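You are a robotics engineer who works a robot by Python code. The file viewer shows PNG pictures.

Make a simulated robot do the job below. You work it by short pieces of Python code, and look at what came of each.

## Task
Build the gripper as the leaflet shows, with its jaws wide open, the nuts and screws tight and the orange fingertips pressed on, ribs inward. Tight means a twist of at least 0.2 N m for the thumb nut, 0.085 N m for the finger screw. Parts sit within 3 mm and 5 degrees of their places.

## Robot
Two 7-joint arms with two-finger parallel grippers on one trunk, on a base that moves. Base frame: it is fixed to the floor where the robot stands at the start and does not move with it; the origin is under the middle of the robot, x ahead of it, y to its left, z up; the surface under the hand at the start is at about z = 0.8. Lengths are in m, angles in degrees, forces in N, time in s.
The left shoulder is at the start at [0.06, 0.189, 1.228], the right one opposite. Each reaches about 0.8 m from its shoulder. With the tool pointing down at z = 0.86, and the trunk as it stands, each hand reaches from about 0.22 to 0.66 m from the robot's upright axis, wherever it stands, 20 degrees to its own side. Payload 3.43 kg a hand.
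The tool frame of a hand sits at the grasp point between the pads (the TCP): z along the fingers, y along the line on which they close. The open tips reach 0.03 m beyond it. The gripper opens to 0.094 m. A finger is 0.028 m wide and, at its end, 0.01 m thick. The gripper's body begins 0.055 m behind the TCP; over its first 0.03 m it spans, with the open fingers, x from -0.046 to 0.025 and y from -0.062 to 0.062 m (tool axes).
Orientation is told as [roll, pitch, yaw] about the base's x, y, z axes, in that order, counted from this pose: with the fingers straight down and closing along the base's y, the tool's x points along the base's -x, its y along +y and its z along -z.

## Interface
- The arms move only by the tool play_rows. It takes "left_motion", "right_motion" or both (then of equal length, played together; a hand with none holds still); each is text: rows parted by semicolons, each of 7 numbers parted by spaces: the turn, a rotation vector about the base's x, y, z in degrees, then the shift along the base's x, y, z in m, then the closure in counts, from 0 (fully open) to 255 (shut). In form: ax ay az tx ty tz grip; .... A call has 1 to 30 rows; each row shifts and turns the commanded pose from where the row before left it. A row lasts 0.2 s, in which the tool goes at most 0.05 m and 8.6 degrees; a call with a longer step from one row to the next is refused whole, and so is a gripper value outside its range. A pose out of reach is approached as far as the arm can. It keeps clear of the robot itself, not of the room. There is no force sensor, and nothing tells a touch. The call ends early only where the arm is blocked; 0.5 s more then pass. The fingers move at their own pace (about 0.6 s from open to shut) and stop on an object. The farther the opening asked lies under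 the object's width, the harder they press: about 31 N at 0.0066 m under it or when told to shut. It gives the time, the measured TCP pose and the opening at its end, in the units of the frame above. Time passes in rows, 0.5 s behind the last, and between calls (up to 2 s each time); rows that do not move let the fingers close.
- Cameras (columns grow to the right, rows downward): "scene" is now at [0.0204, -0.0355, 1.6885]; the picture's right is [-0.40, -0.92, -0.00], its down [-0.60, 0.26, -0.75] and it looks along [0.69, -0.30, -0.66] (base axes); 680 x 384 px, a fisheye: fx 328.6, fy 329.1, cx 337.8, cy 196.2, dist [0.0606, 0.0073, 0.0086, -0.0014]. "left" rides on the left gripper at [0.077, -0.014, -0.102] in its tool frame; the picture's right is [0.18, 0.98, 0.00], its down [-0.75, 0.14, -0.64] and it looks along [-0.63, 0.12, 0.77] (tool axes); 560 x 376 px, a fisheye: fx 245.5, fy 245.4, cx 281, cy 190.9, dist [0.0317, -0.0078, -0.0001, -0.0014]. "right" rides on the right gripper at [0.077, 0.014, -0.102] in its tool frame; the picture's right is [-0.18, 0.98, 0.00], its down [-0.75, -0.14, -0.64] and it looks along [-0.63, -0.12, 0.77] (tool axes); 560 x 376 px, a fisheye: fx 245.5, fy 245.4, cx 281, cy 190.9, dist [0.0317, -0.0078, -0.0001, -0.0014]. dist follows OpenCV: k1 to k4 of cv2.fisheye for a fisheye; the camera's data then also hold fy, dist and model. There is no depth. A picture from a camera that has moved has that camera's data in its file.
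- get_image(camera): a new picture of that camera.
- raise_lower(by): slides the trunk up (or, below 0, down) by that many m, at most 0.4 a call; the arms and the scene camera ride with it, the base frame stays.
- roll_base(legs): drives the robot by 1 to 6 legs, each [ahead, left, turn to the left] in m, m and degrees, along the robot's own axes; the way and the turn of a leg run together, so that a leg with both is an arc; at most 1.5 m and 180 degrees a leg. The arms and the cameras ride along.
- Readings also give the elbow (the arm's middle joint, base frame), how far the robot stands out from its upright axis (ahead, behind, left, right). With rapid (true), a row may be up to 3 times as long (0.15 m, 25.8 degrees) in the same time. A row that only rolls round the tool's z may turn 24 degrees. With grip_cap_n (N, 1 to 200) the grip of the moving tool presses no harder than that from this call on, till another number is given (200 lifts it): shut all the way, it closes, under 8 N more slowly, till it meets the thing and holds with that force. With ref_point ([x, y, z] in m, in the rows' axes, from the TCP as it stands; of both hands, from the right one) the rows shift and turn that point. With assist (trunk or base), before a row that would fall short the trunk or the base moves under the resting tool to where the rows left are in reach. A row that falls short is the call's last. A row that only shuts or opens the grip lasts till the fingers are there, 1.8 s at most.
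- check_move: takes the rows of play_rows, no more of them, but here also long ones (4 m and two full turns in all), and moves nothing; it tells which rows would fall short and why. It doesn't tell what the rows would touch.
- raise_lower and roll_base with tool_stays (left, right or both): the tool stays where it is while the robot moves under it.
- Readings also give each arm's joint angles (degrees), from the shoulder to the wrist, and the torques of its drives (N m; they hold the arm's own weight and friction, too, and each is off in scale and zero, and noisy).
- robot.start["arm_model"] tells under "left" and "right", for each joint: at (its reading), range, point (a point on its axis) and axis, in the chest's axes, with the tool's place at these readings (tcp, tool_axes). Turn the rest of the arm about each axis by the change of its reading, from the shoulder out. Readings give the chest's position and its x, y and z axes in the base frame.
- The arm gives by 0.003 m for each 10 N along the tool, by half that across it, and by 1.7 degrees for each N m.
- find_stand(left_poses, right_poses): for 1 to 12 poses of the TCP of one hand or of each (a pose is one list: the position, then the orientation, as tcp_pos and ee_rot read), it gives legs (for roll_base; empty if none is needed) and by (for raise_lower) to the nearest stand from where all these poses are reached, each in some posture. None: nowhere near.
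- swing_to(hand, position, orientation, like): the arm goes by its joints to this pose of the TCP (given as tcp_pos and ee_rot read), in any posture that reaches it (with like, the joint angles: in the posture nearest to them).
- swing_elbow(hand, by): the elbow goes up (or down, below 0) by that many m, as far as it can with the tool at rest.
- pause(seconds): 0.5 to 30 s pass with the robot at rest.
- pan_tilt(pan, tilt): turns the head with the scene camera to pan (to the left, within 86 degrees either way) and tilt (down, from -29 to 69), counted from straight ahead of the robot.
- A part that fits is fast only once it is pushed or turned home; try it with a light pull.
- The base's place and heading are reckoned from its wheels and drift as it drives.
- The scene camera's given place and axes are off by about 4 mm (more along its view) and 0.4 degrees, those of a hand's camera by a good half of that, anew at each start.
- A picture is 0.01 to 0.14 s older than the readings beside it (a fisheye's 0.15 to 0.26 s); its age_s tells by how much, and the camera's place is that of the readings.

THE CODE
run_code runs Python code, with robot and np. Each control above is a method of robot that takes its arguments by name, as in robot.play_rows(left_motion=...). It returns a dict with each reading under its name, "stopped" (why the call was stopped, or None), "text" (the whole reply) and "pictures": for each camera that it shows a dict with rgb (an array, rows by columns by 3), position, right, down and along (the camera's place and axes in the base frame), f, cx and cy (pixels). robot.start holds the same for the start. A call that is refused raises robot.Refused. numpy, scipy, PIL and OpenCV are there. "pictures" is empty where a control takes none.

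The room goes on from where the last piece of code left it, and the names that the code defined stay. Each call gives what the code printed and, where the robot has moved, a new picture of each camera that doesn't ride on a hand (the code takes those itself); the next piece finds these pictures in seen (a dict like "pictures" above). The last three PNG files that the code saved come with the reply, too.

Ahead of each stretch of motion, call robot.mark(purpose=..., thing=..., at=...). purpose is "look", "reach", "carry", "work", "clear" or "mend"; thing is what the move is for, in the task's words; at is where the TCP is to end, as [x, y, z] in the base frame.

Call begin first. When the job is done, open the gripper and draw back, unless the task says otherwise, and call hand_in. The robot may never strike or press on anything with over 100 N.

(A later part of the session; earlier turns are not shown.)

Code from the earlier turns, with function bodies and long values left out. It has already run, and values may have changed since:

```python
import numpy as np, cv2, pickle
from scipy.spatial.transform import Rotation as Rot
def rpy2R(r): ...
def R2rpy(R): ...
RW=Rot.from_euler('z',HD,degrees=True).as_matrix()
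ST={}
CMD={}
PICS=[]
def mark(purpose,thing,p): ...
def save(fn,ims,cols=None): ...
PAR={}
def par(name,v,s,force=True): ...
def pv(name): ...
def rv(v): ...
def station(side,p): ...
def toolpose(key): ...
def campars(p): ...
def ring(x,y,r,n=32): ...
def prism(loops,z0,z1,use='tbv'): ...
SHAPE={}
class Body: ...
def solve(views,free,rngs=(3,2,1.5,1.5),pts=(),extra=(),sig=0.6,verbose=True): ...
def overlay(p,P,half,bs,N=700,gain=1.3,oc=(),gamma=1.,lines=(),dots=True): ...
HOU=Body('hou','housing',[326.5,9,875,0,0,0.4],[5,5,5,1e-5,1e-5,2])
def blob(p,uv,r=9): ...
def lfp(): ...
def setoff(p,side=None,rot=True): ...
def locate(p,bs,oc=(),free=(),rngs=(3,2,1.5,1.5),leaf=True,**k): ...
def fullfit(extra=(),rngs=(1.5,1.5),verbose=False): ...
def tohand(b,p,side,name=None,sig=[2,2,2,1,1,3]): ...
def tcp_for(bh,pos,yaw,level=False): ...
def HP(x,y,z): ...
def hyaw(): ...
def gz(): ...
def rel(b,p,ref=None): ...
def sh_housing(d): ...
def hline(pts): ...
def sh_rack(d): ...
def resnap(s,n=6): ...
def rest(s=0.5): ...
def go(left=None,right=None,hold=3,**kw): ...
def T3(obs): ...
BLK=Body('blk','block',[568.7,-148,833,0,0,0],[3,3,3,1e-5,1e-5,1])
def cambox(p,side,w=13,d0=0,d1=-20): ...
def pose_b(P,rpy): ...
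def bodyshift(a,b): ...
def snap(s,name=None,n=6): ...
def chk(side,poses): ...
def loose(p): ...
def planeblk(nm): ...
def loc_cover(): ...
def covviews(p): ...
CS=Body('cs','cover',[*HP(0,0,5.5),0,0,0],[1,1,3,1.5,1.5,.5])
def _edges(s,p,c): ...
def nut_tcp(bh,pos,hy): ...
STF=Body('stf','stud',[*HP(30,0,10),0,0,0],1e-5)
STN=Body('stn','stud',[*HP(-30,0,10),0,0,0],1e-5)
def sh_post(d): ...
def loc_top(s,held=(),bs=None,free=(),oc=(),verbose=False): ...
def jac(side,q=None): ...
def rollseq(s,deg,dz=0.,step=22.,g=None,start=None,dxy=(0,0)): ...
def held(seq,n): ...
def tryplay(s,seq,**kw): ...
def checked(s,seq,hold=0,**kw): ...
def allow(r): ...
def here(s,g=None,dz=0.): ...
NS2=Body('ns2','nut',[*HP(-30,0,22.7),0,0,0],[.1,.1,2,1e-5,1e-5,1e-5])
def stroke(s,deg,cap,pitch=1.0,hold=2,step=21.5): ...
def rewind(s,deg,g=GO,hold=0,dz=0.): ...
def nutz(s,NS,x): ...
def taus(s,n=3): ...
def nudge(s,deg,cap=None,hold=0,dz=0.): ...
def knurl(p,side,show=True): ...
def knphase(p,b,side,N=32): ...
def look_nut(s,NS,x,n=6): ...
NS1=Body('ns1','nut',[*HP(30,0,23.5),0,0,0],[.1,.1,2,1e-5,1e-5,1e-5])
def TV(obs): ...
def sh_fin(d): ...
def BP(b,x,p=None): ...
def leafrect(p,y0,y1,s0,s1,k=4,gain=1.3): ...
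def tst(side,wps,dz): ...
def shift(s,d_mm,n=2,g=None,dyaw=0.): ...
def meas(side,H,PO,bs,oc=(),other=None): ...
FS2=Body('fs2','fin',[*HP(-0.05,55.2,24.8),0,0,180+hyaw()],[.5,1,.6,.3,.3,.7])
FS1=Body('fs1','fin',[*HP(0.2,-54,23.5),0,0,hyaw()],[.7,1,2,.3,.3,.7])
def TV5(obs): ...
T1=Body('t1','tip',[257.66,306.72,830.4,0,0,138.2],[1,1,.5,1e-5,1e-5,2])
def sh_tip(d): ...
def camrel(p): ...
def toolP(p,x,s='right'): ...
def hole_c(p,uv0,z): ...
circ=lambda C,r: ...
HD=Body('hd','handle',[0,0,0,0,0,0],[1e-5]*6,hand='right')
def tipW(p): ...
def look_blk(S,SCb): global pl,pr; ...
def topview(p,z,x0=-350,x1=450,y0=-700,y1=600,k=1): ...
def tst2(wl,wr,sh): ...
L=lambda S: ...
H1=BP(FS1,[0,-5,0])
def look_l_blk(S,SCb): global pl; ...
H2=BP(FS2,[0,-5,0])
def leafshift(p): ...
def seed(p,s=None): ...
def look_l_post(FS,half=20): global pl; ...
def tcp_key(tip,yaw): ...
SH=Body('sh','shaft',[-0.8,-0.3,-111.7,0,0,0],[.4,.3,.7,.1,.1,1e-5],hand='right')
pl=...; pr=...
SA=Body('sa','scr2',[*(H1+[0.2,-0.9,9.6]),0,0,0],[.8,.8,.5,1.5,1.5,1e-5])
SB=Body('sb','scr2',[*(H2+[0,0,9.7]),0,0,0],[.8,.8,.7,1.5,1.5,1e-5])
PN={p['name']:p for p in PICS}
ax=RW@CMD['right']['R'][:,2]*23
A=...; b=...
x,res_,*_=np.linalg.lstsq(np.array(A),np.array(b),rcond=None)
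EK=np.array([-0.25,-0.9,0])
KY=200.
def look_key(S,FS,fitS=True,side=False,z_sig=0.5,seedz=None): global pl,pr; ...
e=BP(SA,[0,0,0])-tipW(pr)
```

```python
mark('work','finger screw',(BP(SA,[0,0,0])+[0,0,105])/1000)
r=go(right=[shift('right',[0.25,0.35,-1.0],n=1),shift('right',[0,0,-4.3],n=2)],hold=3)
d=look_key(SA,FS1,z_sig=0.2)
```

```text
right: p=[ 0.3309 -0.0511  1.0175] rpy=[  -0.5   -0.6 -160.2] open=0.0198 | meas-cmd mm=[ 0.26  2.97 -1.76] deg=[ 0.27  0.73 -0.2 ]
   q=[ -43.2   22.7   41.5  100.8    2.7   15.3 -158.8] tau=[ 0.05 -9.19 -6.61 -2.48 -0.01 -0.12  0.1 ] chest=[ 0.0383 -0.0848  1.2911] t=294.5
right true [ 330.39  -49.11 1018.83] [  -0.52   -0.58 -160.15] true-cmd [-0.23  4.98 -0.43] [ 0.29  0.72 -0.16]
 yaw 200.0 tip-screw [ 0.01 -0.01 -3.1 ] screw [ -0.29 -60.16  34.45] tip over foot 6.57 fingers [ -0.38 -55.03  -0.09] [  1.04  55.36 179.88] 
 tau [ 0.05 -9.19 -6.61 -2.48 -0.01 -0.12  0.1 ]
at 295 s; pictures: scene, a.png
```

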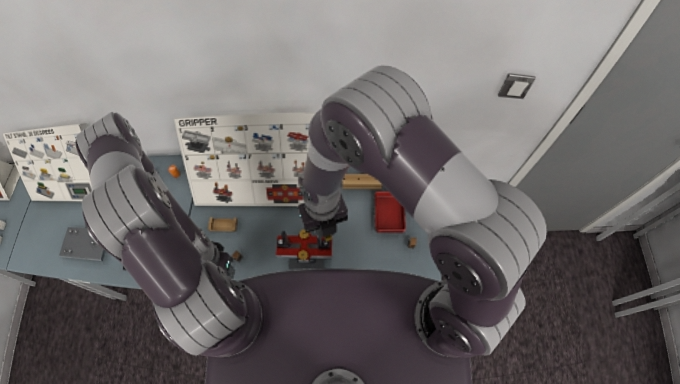

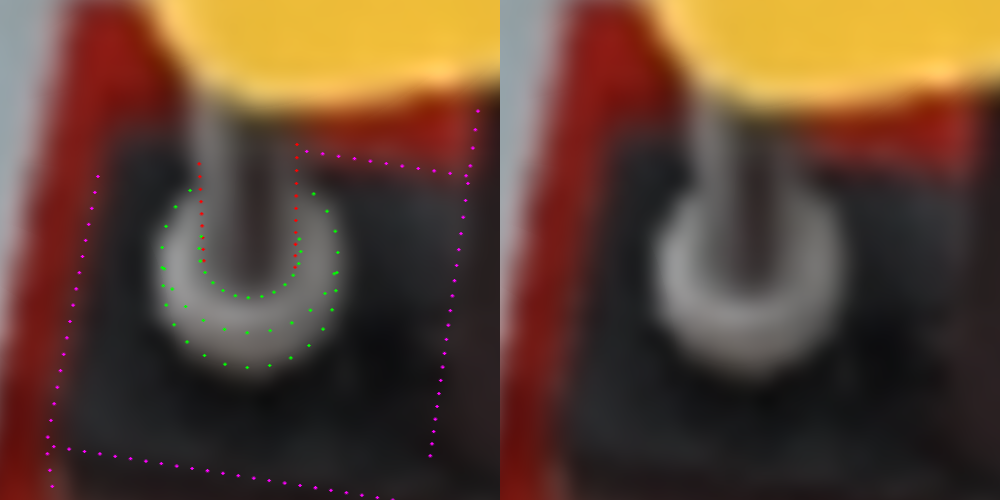

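```python
def keyseq(y0,y1,dz=0.,start=None,step=23.0,dxy=(0,0)):
    p0=(start[0] if start else CMD['right']['p'])*1000; base=p0+rv([0,0,y0])@EK
    n=int(np.ceil(abs(y1-y0)/step-1e-9)); out=[]
    for k in range(1,n+1):
        y=y0+(y1-y0)*k/n; out.append(((base-rv([0,0,y])@EK+np.array([dxy[0],dxy[1],dz])*k/n)/1000,rpy2R([0,0,y]),255))
    return out
def turn(deg,dz=None,hold=2,step=23.0,dxy=(0,0)):
    global KY
    seq=keyseq(KY,KY-deg,-deg/360 if dz is None else dz,step=step,dxy=dxy); r=checked('right',seq,hold=hold); KY-=deg; return r
r=turn(150,dz=-1.2,step=19)
d=look_key(SA,FS1,z_sig=0.3)
```

```text
right: p=[ 0.3287 -0.0491  1.0174] rpy=[-0.4 -0.8 50. ] open=0.0198 | meas-cmd mm=[-1.27  3.25 -0.66] deg=[ 0.36 -0.82 -0.  ]
   q=[-44.1  23.6  39.7 102.9  -1.5  12.9  -4.1] tau=[ 0.17 -7.99 -5.34 -1.12 -0.12  0.89  0.24] chest=[ 0.0383 -0.0847  1.2911] t=296.6
right true [ 328.48  -47.52 1018.02] [-0.42 -0.74 50.48] true-cmd [-1.54  4.87 -0.04] [ 0.3  -0.8   0.48]
 yaw 50.0 tip-screw [ 0.06  0.13 -3.92] screw [ -0.22 -60.05  34.46] tip over foot 5.76 fingers [ -0.52 -55.2   -0.01] [  1.02  55.26 179.65] 
 tau [ 0.17 -7.99 -5.34 -1.12 -0.12  0.89  0.24]
at 297 s; pictures: scene, a.png
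```

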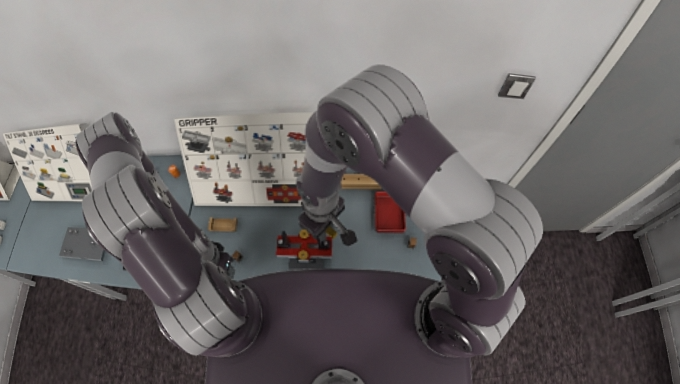

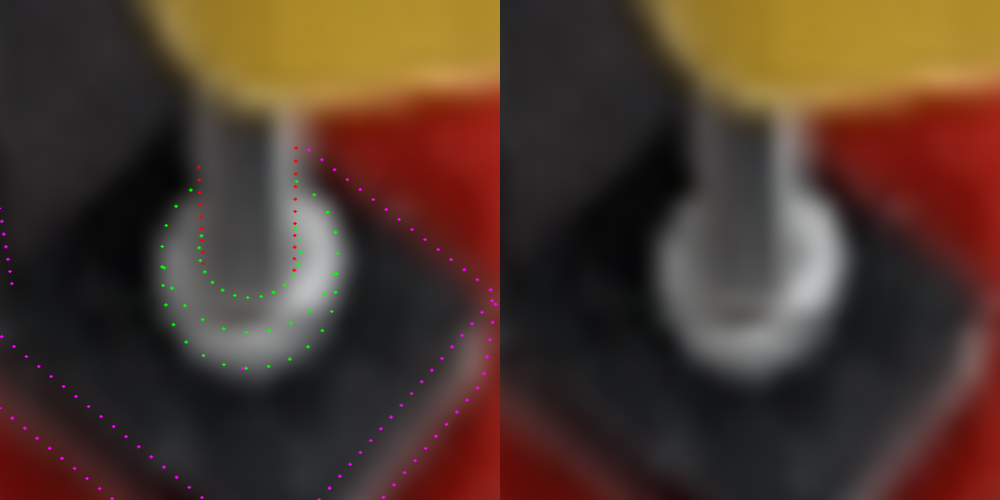

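```python
p200=CMD['right']['p']*1000+rv([0,0,KY])@EK-rv([0,0,200])@EK
EK=np.array([-0.7,-0.8,0]); KB=(p200+rv([0,0,200])@EK)*[1,1,0]+[-0.1,-0.1,0]
def keyseq(y0,y1,z0,z1,step=23.0):
    n=max(1,int(np.ceil(abs(y1-y0)/step-1e-9))); out=[]
    for k in range(1,n+1):
        y=y0+(y1-y0)*k/n; out.append(((KB-rv([0,0,y])@EK+[0,0,z0+(z1-z0)*k/n])/1000,rpy2R([0,0,y]),255))
    return out
def cz(): return CMD['right']['p'][2]*1000
def turn(deg,dz=None,hold=2,step=23.0):
    global KY
    seq=keyseq(KY,KY-deg,cz(),cz()+(-deg/360 if dz is None else dz),step=step); r=checked('right',seq,hold=hold); KY-=deg; return r
r=turn(150,dz=-0.45,step=22)
d=look_key(SA,FS1,z_sig=0.5)
```

```text
right: p=[ 0.3308 -0.0503  1.0174] rpy=[  -0.5   -0.2 -100.5] open=0.0198 | meas-cmd mm=[-0.78  3.75 -0.21] deg=[-0.11  0.53 -0.5 ]
   q=[-43.3  23.1  41.3 100.5   0.9  15.6 143.3] tau=[ 0.02 -9.11 -5.78 -1.86 -0.05  0.15  0.1 ] chest=[ 0.038  -0.0848  1.2911] t=298.5
right true [ 330.88  -48.53 1017.49] [  -0.48   -0.28 -100.19] true-cmd [-0.69  5.5  -0.12] [-0.19  0.52 -0.19]
 yaw -100.0 tip-screw [-0.04 -0.25 -4.42] screw [ -0.15 -60.    34.44] tip over foot 5.23 fingers [ -0.31 -54.89  -0.2 ] [  1.02  55.26 179.65] 
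 tau [ 0.02 -9.11 -5.78 -1.86 -0.05  0.15  0.1 ]
at 299 s; pictures: scene, a.png
```

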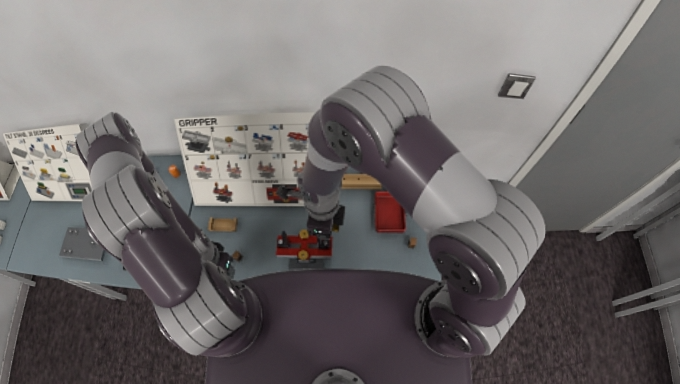

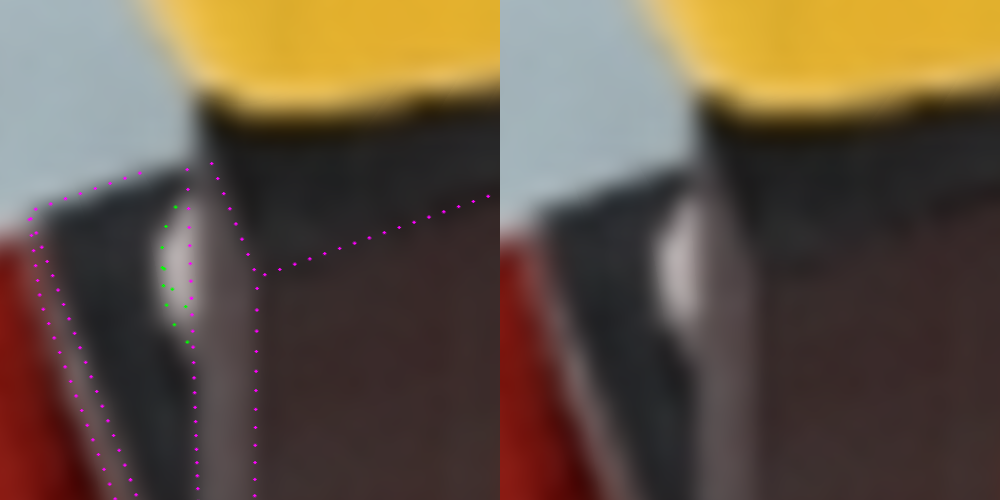

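```python
def rewind_key(deg=305.,up=6.5,hold=2):
    global KY
    z0=cz(); p0=CMD['right']['p']; R0=CMD['right']['R']
    seq=[(p0+[0,0,up*0.6/1000],R0,255),(p0+[0,0,up/1000],R0,255)]+keyseq(KY,KY+deg,z0+up,z0+up,step=23.6)
    r=checked('right',seq,hold=hold); KY+=deg; return r
ZEND=cz()
r=rewind_key(hold=3)
d=look_key(SA,FS1,z_sig=0.8)
```

```text
right: p=[ 0.3294 -0.0496  1.0217] rpy=[  -0.3   -0.4 -155.2] open=0.0198 | meas-cmd mm=[-1.24  4.58 -2.41] deg=[ 0.1   0.49 -0.2 ]
   q=[ -43.4   22.4   40.3  102.     1.6   15.4 -162.7] tau=[-0.45 -9.35 -7.42 -2.75 -0.03  0.11  0.15] chest=[ 0.0382 -0.085   1.2911] t=302.2
right true [ 329.74  -49.55 1023.56] [  -0.35   -0.31 -155.25] true-cmd [-0.86  4.67 -0.55] [ 0.19  0.43 -0.25]
 yaw 205.0 tip-screw [-0.07 -0.78  1.36] screw [ -0.34 -59.98  34.72] tip over foot 11.3 fingers [ -0.33 -54.79  -0.04] [  1.06  55.31 179.72] 
 tau [-0.45 -9.35 -7.42 -2.75 -0.03  0.11  0.15]
at 302 s; pictures: scene, a.png
```

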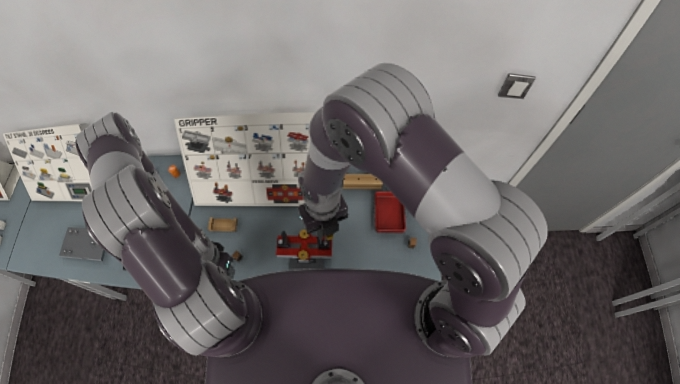

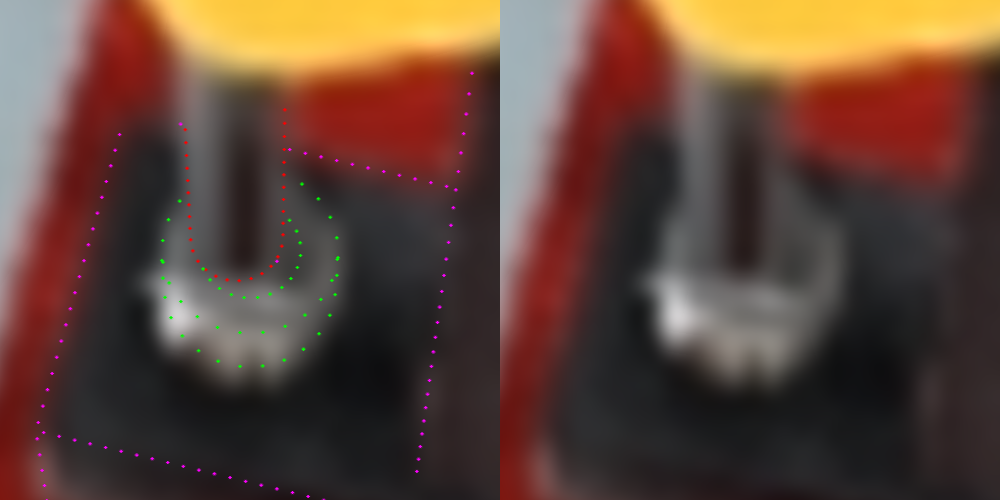

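```python
plRef=PN['left142']
def sidecmp(C,half=12,N=500,ref=None,zs=(6,9.6),H=None):
    global pl
    ref=ref or plRef; pl=snap('left'); k=station('left',pl); loose(pl)
    a0,T0=toolpose(station('left',ref)); a1,T1_=toolpose(k); pv(k)[:3]+=a0-a1
    locate(pl,[HOU,CS,T1,BLK,NS2,FS2],[STF,STN,FS1,NS1],rngs=(1.5,1.2),verbose=False)
    Ls=[circ(H+[0,0,z],5) for z in zs]
    return [overlay(ref,C,half,[],N,gain=1.8,lines=Ls),overlay(pl,C,half,[],N,gain=1.8,lines=Ls),overlay(ref,C,half,[],N,gain=1.8),overlay(pl,C,half,[],N,gain=1.8)]
HA=BP(FS1,[0,-5,0]); save('a.png',sidecmp(HA+[0,0,6],H=HA),2)
```

```text
at 302 s; pictures: a.png
```

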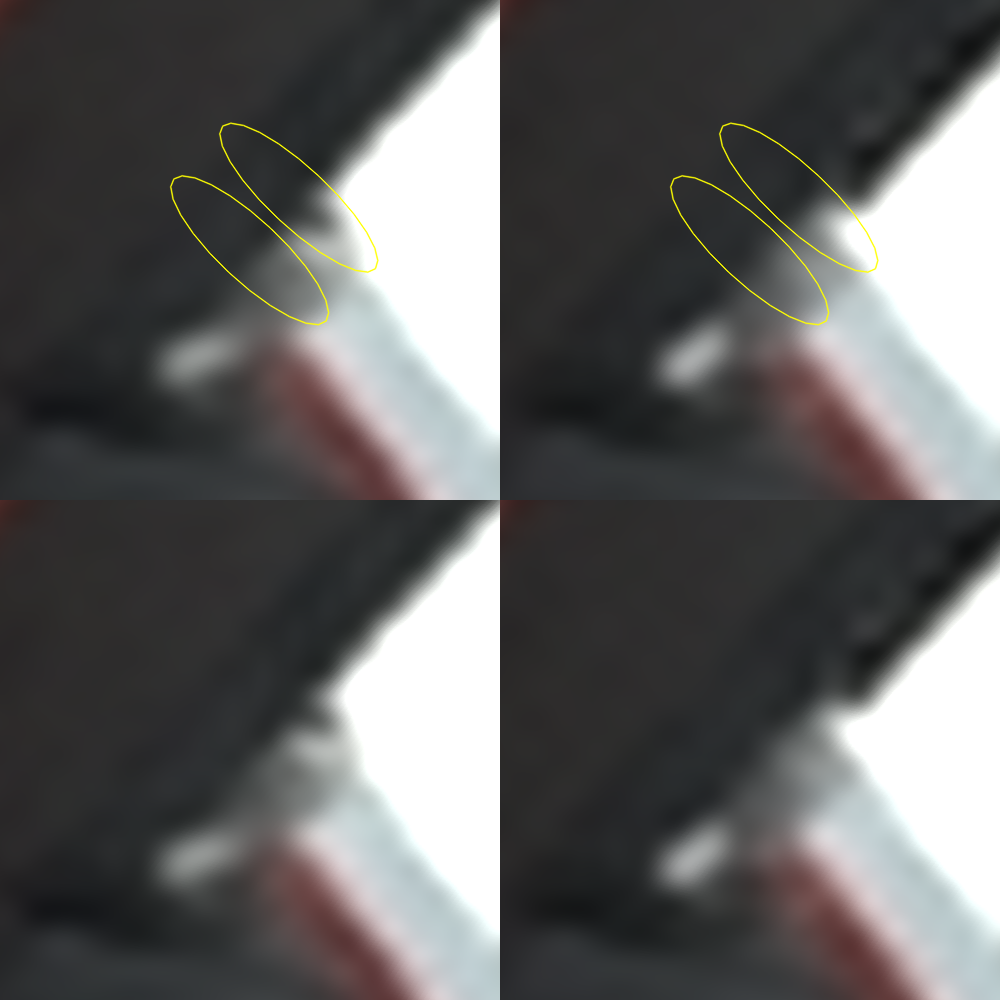

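```python
pv('Bsa')[:3]=BP(FS1,[0.1,-5.1,8.35]); pv('Bsa')[:2]=HP(-0.2,-60.02,0)[:2]
def enter(z,dxy=(0,0),hold=2):
    global KB
    KB=KB+[dxy[0],dxy[1],0]; z0=cz(); R0=CMD['right']['R']; xy=KB-rv([0,0,KY])@EK
    seq=[((xy+[0,0,z0+(z-z0)*f])/1000,R0,255) for f in(0.25,0.65,1)]
    return checked('right',seq,hold=hold)
r=enter(ZEND,(0.05,0.5),hold=3)
d=look_key(SA,FS1,z_sig=0.1)
```

```text
right: p=[ 0.3294 -0.0502  1.0168] rpy=[  -0.3   -0.4 -155.3] open=0.0198 | meas-cmd mm=[-1.23  3.52 -0.81] deg=[ 0.1   0.49 -0.3 ]
   q=[ -43.4   23.4   40.6  101.4    1.7   14.8 -162.6] tau=[-0.08 -8.2  -6.01 -2.3   0.   -0.01  0.12] chest=[ 0.0379 -0.085   1.2912] t=303.5
right true [ 329.91  -48.98 1018.03] [  -0.3    -0.38 -155.26] true-cmd [-0.74  4.73  0.42] [ 0.11  0.47 -0.26]
 yaw 205.0 tip-screw [-0.09 -0.01 -2.59] screw [ -0.22 -60.33  33.13] tip over foot 5.76 fingers [ -0.29 -54.93  -0.05] [  1.1   55.26 179.82] 
 tau [-0.08 -8.2  -6.01 -2.3   0.   -0.01  0.12]
at 304 s; pictures: scene, a.png
```

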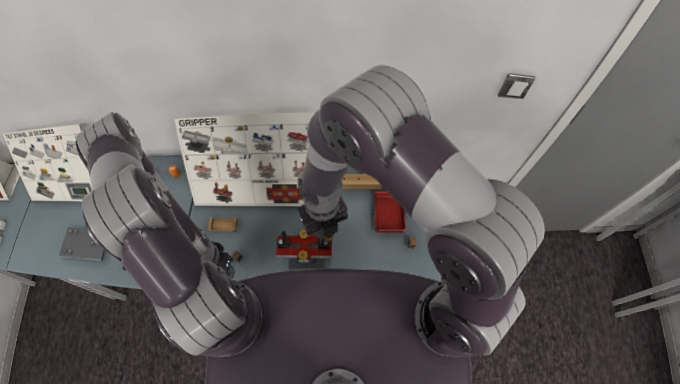

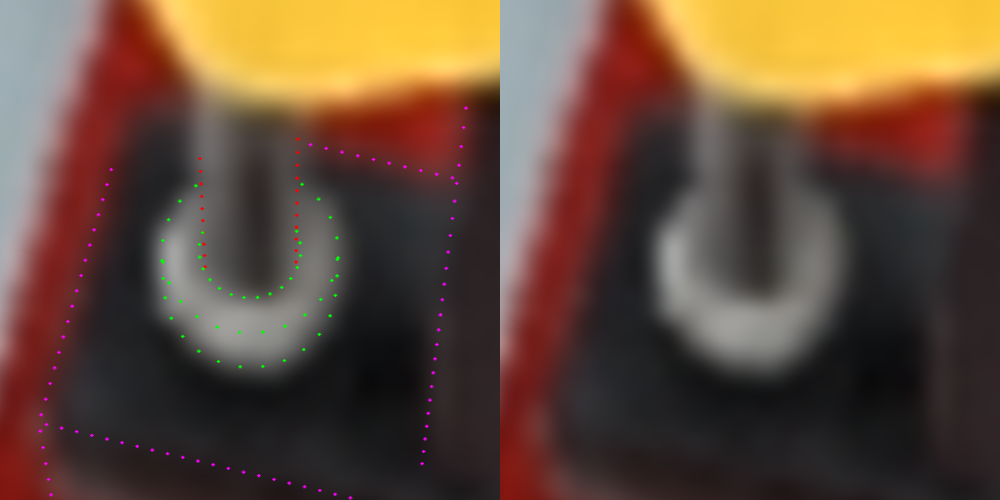

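```python
def re_enter(deg=305.,up=6.0,hold=2,dxy=(0,0),dz=0.):
    global KY,KB
    z0=cz(); p0=CMD['right']['p']; R0=CMD['right']['R']; KB=KB+[dxy[0],dxy[1],0]
    seq=[(p0+[0,0,up*0.65/1000],R0,255),(p0+[0,0,up/1000],R0,255)]+keyseq(KY,KY+deg,z0+up,z0+up,step=23.6)
    p1,R1,_=seq[-1]; seq+=[(p1-[0,0,(up-dz)*f/1000],R1,255) for f in(0.2,0.6,1)]
    r=checked('right',seq,hold=hold); KY+=deg; return r
for k in range(2):
    r=turn(305,dz=-0.75,hold=0,step=23.5)
    if ST['right']['tau'][6]>0.33: print('torque up'); break
    r=re_enter(); pv('Bsa')[2]-=0.83
    d=look_key(SA,FS1,z_sig=0.1)
    if tipW(pr)[2]-BP(FS1,[0,0,0])[2]>5.76-0.83*(k+1)+0.9: print('not seated'); break
```

```text
right: p=[ 0.3314 -0.0498  1.0166] rpy=[  -0.4   -0.7 -100.5] open=0.0198 | meas-cmd mm=[-0.17  3.75 -0.26] deg=[-0.62  0.52 -0.5 ]
   q=[-43.7  23.6  41.  100.3  -0.3  15.9 144.8] tau=[-0.21 -8.17 -5.3  -1.82  0.03  0.03  0.14] chest=[ 0.0378 -0.0849  1.2912] t=306.6
right: p=[ 0.3296 -0.0496  1.0147] rpy=[  -0.2   -0.5 -155.2] open=0.0198 | meas-cmd mm=[-1.01  4.11 -2.16] deg=[-0.03  0.54 -0.2 ]
   q=[ -43.5   23.8   40.4  101.2    1.3   14.9 -162.1] tau=[-0.14 -9.13 -6.53 -2.42 -0.06 -0.01  0.15] chest=[ 0.0379 -0.085   1.2912] t=310.6
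right true [ 330.25  -48.62 1017.16] [  -0.17   -0.45 -155.3 ] true-cmd [-0.4   5.09  0.3 ] [-0.04  0.48 -0.3 ]
 yaw 205.0 tip-screw [ 0.18  0.05 -2.62] screw [ -0.16 -60.32  32.3 ] tip over foot 4.9 fingers [ -0.18 -54.99   0.1 ] [  1.03  55.25 179.89] 
 tau [-0.14 -9.13 -6.53 -2.42 -0.06 -0.01  0.15]
right: p=[ 0.3306 -0.0494  1.0157] rpy=[  -0.5   -0.8 -100. ] open=0.0198 | meas-cmd mm=[-1.    4.16 -0.41] deg=[-0.7   0.63 -0.  ]
   q=[-43.7  23.5  41.5  99.8  -0.3  16.  144.4] tau=[-0.61 -8.52 -6.23 -2.46  0.04 -0.18  0.14] chest=[ 0.0378 -0.0849  1.2912] t=313.7
right: p=[ 0.3303 -0.05    1.0143] rpy=[  -0.4   -0.6 -155.5] open=0.0198 | meas-cmd mm=[-0.4   3.75 -1.81] deg=[ 0.11  0.71 -0.5 ]
   q=[ -43.3   23.5   41.1  100.7    2.2   15.1 -163. ] tau=[-0.04 -8.29 -5.79 -2.06  0.08  0.11  0.08] chest=[ 0.0378 -0.0849  1.2912] t=317.7
right true [ 330.16  -49.   1016.28] [  -0.4    -0.57 -155.42] true-cmd [-0.49  4.72  0.17] [ 0.12  0.69 -0.43]
 yaw 205.0 tip-screw [-0.26 -0.02 -2.68] screw [ -0.22 -60.31  31.47] tip over foot 4.02 fingers [ -0.33 -55.08   0.1 ] [  1.02  55.28 179.99] 
 tau [-0.04 -8.29 -5.79 -2.06  0.08  0.11  0.08]
at 318 s; pictures: scene, a.png
```

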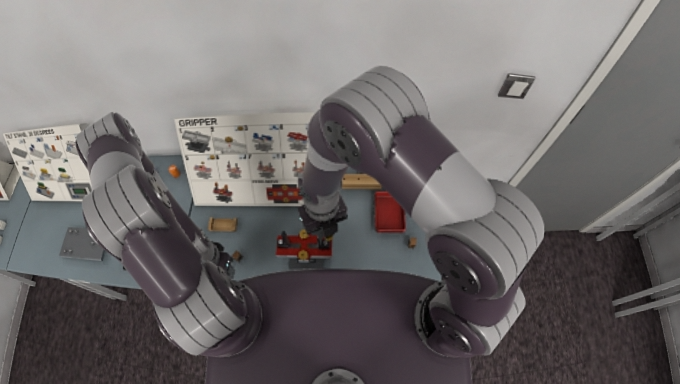

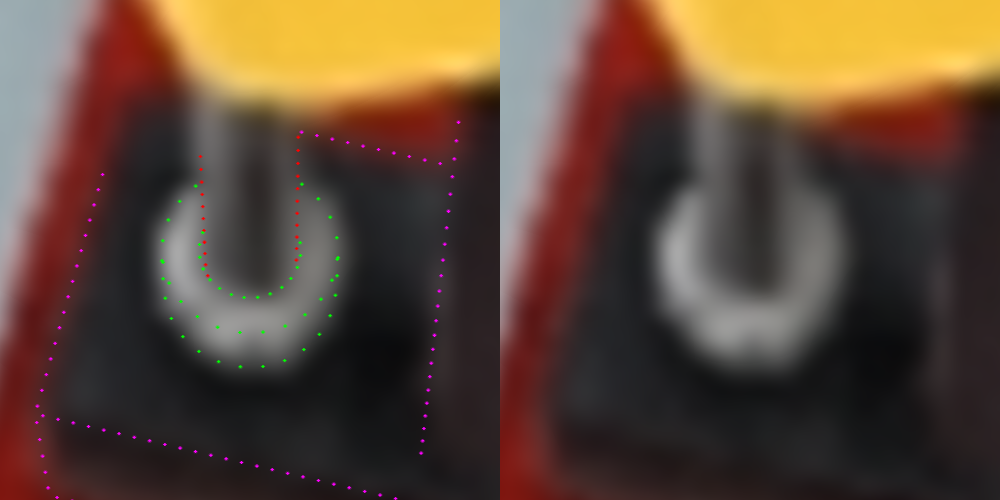

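```python
TQ=[]
def tstep(deg,step=23.5):
    r=turn(deg,dz=-deg/360*0.9,hold=0,step=step) if False else None
    global KY
    seq=keyseq(KY,KY-deg,cz(),cz()-deg/360*0.9,step=step); r=checked('right',seq,hold=0,quiet=True); KY-=deg; S=ST['right']
    lag=Rot.from_matrix(CMD['right']['R'].T@S['R']).as_rotvec(degrees=True)[2]
    print(f"turn {deg} -> yaw {KY:.0f}: tau7 {S['tau'][6]:.2f} tau5 {S['tau'][4]:.2f} tau6 {S['tau'][5]:.2f} lag {lag:.2f} open {S['o']} dz {(S['p'][2]-CMD['right']['p'][2])*1000:.1f} tau2 {S['tau'][1]}"); TQ.append((deg,S['tau'][6])); return S['tau'][6]
t=tstep(235)
if t<0.25: t=tstep(70)
```

```text
turn 235 -> yaw -30: tau7 0.14 tau5 0.06 tau6 0.06 lag 0.00 open 0.0198 dz -1.5 tau2 -7.61
turn 70 -> yaw -100: tau7 0.14 tau5 0.02 tau6 -0.11 lag 0.00 open 0.0198 dz -1.0 tau2 -8.11
at 321 s; pictures: scene
```

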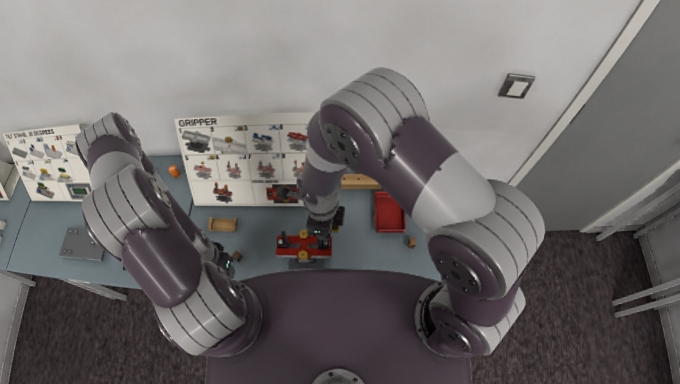

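```python
r=re_enter(); pv('Bsa')[2]-=0.83
d=look_key(SA,FS1,z_sig=0.1)
if tipW(pr)[2]-BP(FS1,[0,0,0])[2]<4.0:
    for k in range(6):
        t=tstep(46)
        if t>0.205: break
```

```text
right: p=[ 0.3298 -0.0486  1.0142] rpy=[  -0.4   -0.5 -155.2] open=0.0198 | meas-cmd mm=[-0.83  5.12 -1.15] deg=[ 0.15  0.62 -0.2 ]
   q=[ -43.3   23.9   40.7  101.     2.2   14.6 -163.1] tau=[-0.17 -8.62 -6.14 -2.27  0.08 -0.07  0.07] chest=[ 0.0377 -0.085   1.2912] t=325.3
right true [ 330.02  -48.9  1015.55] [  -0.41   -0.45 -155.31] true-cmd [-0.63  4.81  0.2 ] [ 0.18  0.58 -0.32]
 yaw 205.0 tip-screw [-0.24 -0.   -2.57] screw [ -0.16 -60.13  30.64] tip over foot 3.29 fingers [ -0.22 -55.07   0.09] [   1.04   55.29 -179.99] 
 tau [-0.17 -8.62 -6.14 -2.27  0.08 -0.07  0.07]
turn 46 -> yaw 159: tau7 0.10 tau5 0.03 tau6 0.05 lag 0.00 open 0.0198 dz -0.7 tau2 -8.13
turn 46 -> yaw 113: tau7 0.11 tau5 0.11 tau6 -0.04 lag 0.20 open 0.0198 dz -2.3 tau2 -7.21
turn 46 -> yaw 67: tau7 0.10 tau5 0.13 tau6 0.09 lag 0.20 open 0.0198 dz -2.2 tau2 -7.7
turn 46 -> yaw 21: tau7 0.13 tau5 -0.03 tau6 0.13 lag -0.20 open 0.0198 dz -0.7 tau2 -6.95
turn 46 -> yaw -25: tau7 0.17 tau5 0.15 tau6 -0.42 lag 0.00 open 0.0198 dz -0.9 tau2 -8.33
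turn 46 -> yaw -71: tau7 0.15 tau5 0.23 tau6 -0.30 lag 0.00 open 0.0198 dz -0.9 tau2 -8.37
at 330 s; pictures: scene, a.png
```

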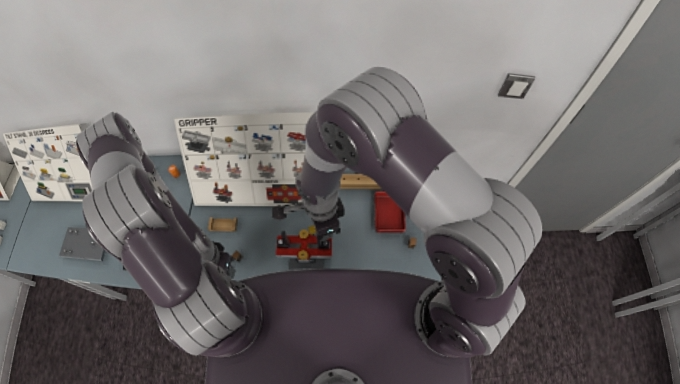

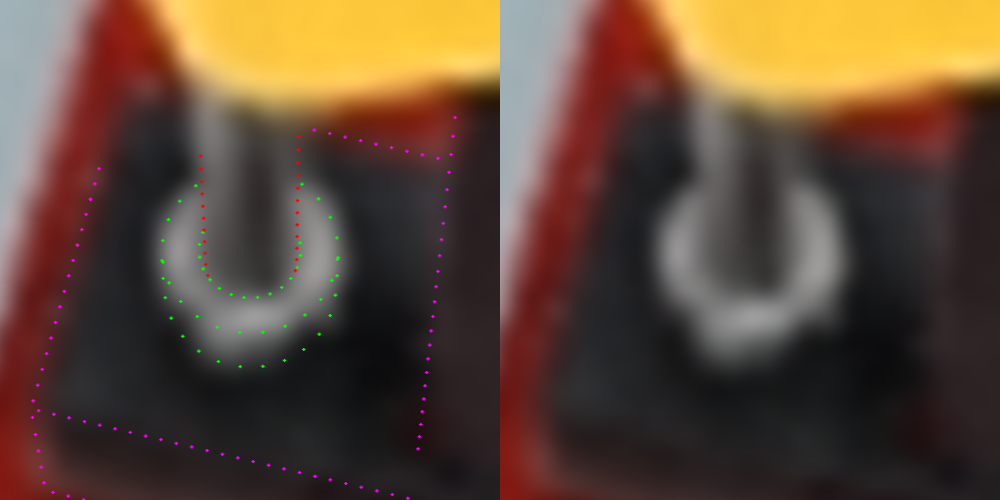

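```python
t=tstep(44)
d=look_key(SA,FS1,fitS=False); save('b.png',sidecmp(HA+[0,0,6],H=HA),2)
```

```text
turn 44 -> yaw -115: tau7 0.19 tau5 0.25 tau6 -0.24 lag 0.00 open 0.0198 dz -2.5 tau2 -6.86
right true [ 330.77  -48.09 1014.76] [  -0.33   -0.48 -114.43] true-cmd [-0.6   5.58  0.21] [-0.3   0.5   0.57]
 yaw -115.0 tip-screw [ 0.13  0.12 -3.36] screw [ -0.16 -60.13  30.64] tip over foot 2.5 fingers [  0.05 -54.93   0.13] [   1.2    55.07 -179.92] 
 tau [-0.13 -6.86 -4.95 -2.26  0.25 -0.24  0.19]
at 331 s; pictures: scene, a.png, b.png
```

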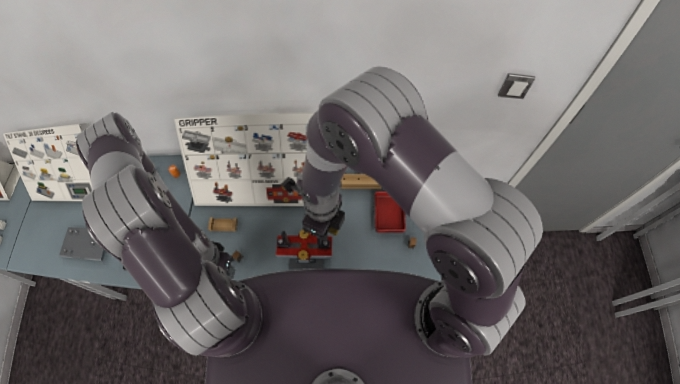

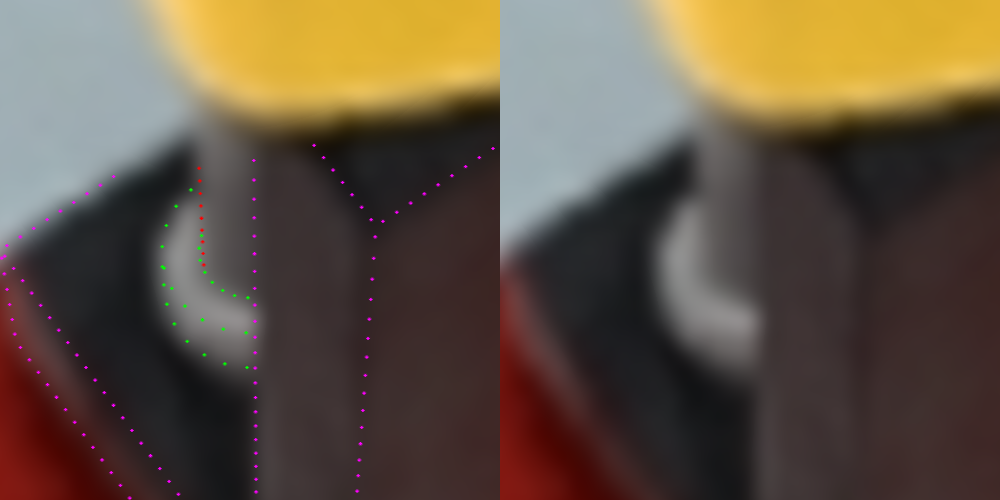

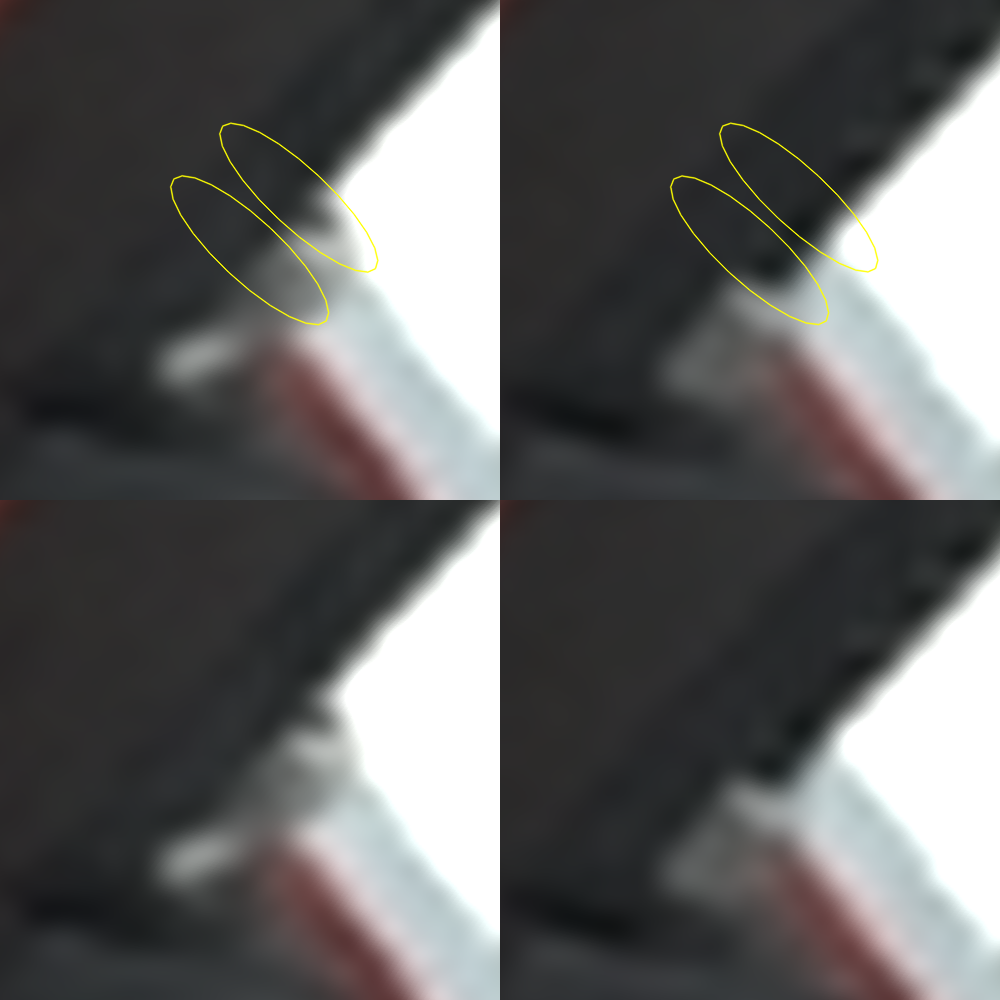

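```python
r=re_enter(dz=0.2); pv('Bsa')[2]=BP(FS1,[0,0,5.7])[2]
d=look_key(SA,FS1,z_sig=0.1)
if tipW(pr)[2]-BP(FS1,[0,0,0])[2]<3.4:
    for k in range(4):
        t=tstep(23 if k==0 else 35)
        if t>0.255: break
```

```text
right: p=[ 0.3289 -0.0505  1.0132] rpy=[  -0.3   -0.4 -170.1] open=0.0198 | meas-cmd mm=[-1.51  3.06 -1.55] deg=[ 0.23  0.45 -0.1 ]
   q=[ -43.4   24.4   40.   101.6    2.1   14.1 -148.1] tau=[-0.35 -7.59 -5.43 -2.21  0.01 -0.23  0.13] chest=[ 0.0368 -0.0855  1.2904] t=335.4
right true [ 329.66  -48.9  1014.81] [  -0.32   -0.41 -170.25] true-cmd [-0.73  4.71  0.06] [ 0.24  0.46 -0.25]
 yaw 190.0 tip-screw [-0.28 -0.   -3.15] screw [ -0.13 -60.18  30.47] tip over foot 2.55 fingers [ -0.1  -55.23   0.13] [   1.1    55.24 -179.71] 
 tau [-0.35 -7.59 -5.43 -2.21  0.01 -0.23  0.13]
turn 23 -> yaw 167: tau7 0.35 tau5 0.27 tau6 0.01 lag -0.20 open 0.0198 dz -1.1 tau2 -7.31
at 336 s; pictures: scene, a.png
```

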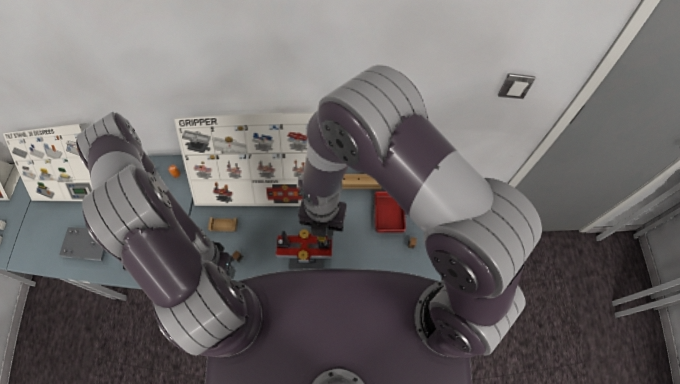

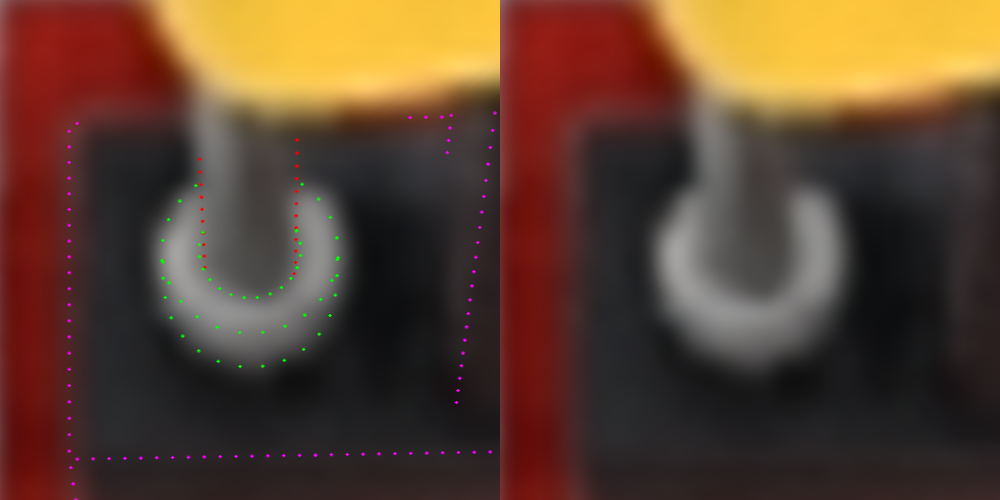

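```python
SBw=BP(SB,[0,0,0]); print(SBw,KB, 'screw A',BP(SA,[0,0,0]))
KBoff=KB-BP(SA,[0,0,0])*[1,1,0]          # commanded minus true place of the tip
KBn=SBw*[1,1,0]+KBoff
zh=SBw[2]+4+111.7+0.8
P=KBn-rv([0,0,210])@EK+[0,0,zh]; p0=CMD['right']['p']*1000
wr=[dict(d=[0,0,0.003],rpy=[0,0,KY+4],n=1),dict(d=[0,0,0.012],n=1),dict(p=(p0+[24,8,19])/1000,rpy=[0,0,180],n=2),dict(p=(P+[24,-8,7])/1000,rpy=[0,0,203],n=4),dict(p=(P+[3,1,4])/1000,rpy=[0,0,210],n=2),dict(p=P/1000,n=1)]
c=go(right=wr,check=True)
if 'every row' in c['text']:
    mark('reach','finger screw',P/1000)
    r=go(right=wr,hold=3); KY=210.; KB=KBn
    d=look_key(SB,FS2,side=True,z_sig=0.3)
    save('b.png',[overlay(pr,BP(SA,[0,0,0]),16,[SA,FS1],600,gain=1.8),overlay(pl,SBw+[0,0,25],40,[SH],600,gain=1.5)])
```

```text
[330.7657  72.4513 910.2208] [330.9462 -52.6947   0.    ] screw A [329.7759 -47.9908 906.2576]
every row is in reach
right: p=[0.3302 0.0703 1.0218] rpy=[  -0.1   -0.5 -150. ] open=0.0198 | meas-cmd mm=[-1.53  3.55 -4.92] deg=[-0.16  0.48 -0.  ]
   q=[ -55.4   36.8   30.3   83.8    0.9   29.4 -155. ] tau=[  0.2  -12.21  -8.66  -3.92   0.07   0.14   0.12] chest=[ 0.0362 -0.0846  1.291 ] t=339.0
right true [ 330.74   72.86 1023.57] [  -0.11   -0.49 -150.49] true-cmd [-0.99  6.16 -3.15] [-0.14  0.48 -0.49]
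 yaw 210.0 tip-screw [-0.47  0.65  1.62] screw [ 0.84 60.41 34.46] tip over foot 11.16 fingers [ -0.14 -54.92  -0.13] [   1.01   55.56 -179.76] 
 tau [  0.2  -12.21  -8.66  -3.92   0.07   0.14   0.12]
at 339 s; pictures: scene, a.png, b.png
```

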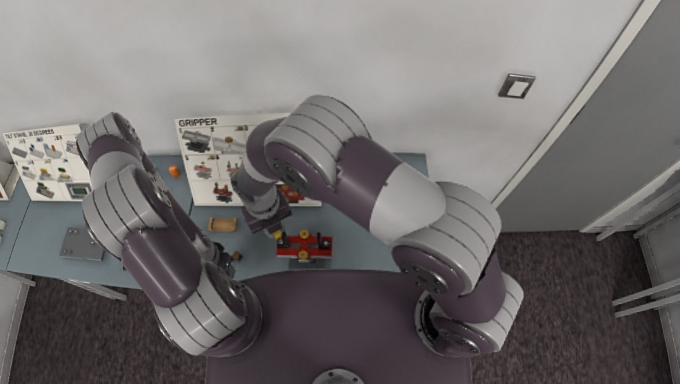

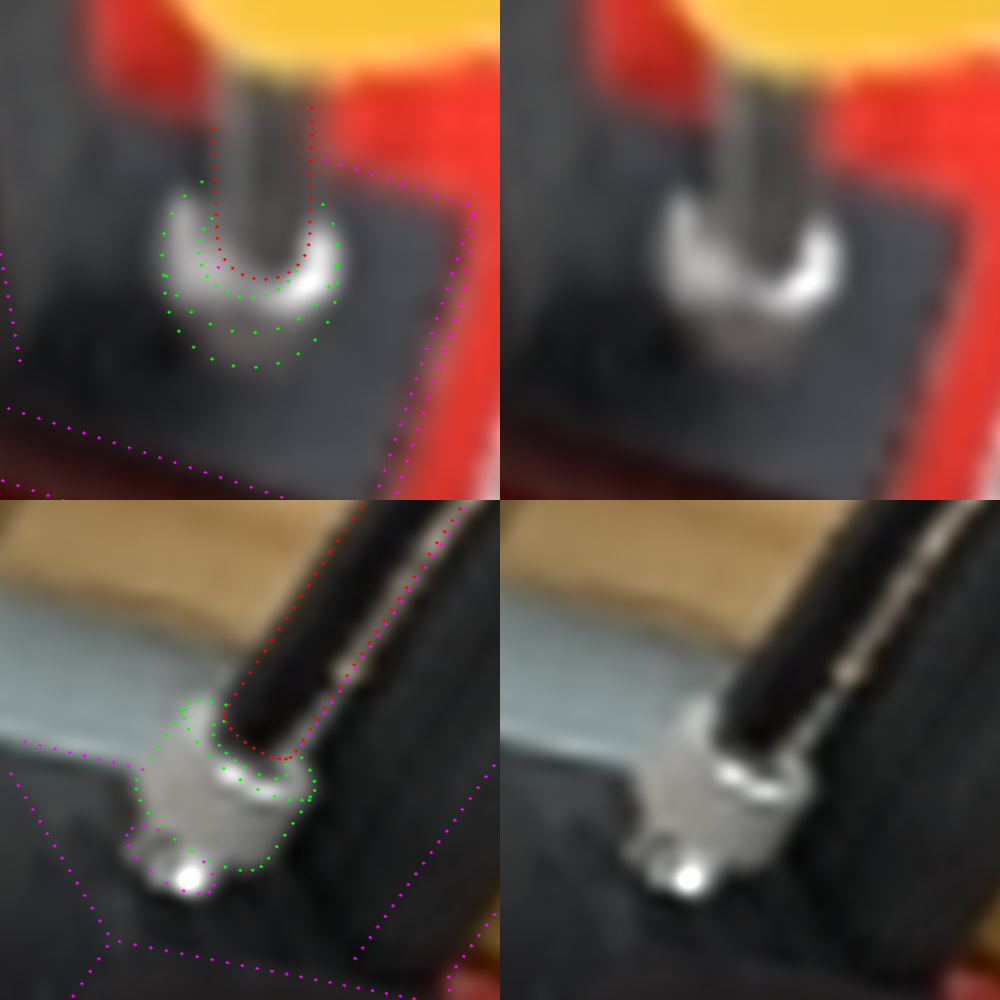

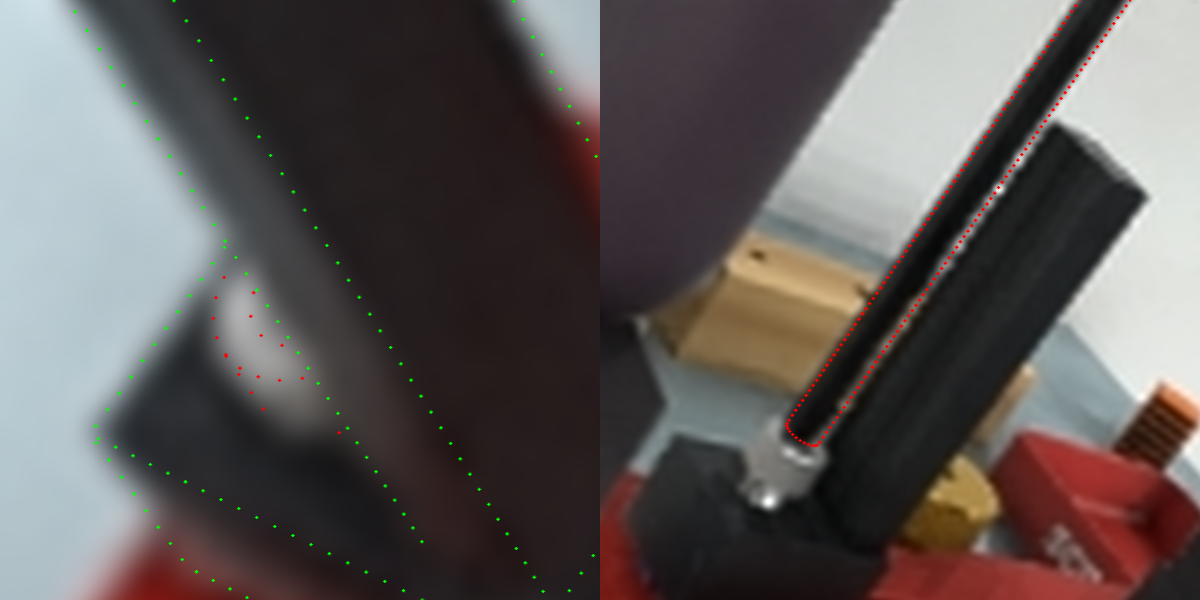

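```python
mark('work','finger screw',(SBw+[0,0,105])/1000)
r=enter(cz()-5.5,(0.35,-0.6),hold=3)
d=look_key(SB,FS2,side=True,z_sig=0.3)
```

```text
right: p=[0.3322 0.0705 1.0198] rpy=[  -0.1   -0.5 -150. ] open=0.0198 | meas-cmd mm=[ 0.15  4.44 -1.42] deg=[-0.16  0.48 -0.  ]
   q=[ -55.3   37.2   30.4   83.6    0.8   29.1 -155. ] tau=[-0.28 -9.9  -6.19 -2.85  0.01 -0.21  0.13] chest=[ 0.0383 -0.0851  1.2903] t=340.2
right true [ 331.2    71.86 1021.45] [  -0.12   -0.52 -150.11] true-cmd [-0.88  5.75  0.23] [-0.15  0.51 -0.11]
 yaw 210.0 tip-screw [ 0.03 -0.5  -0.54] screw [ 0.74 60.53 34.5 ] tip over foot 9.05 fingers [ -0.22 -54.93  -0.32] [   0.99   55.81 -179.61] 
 tau [-0.28 -9.9  -6.19 -2.85  0.01 -0.21  0.13]
at 340 s; pictures: scene, a.png
```

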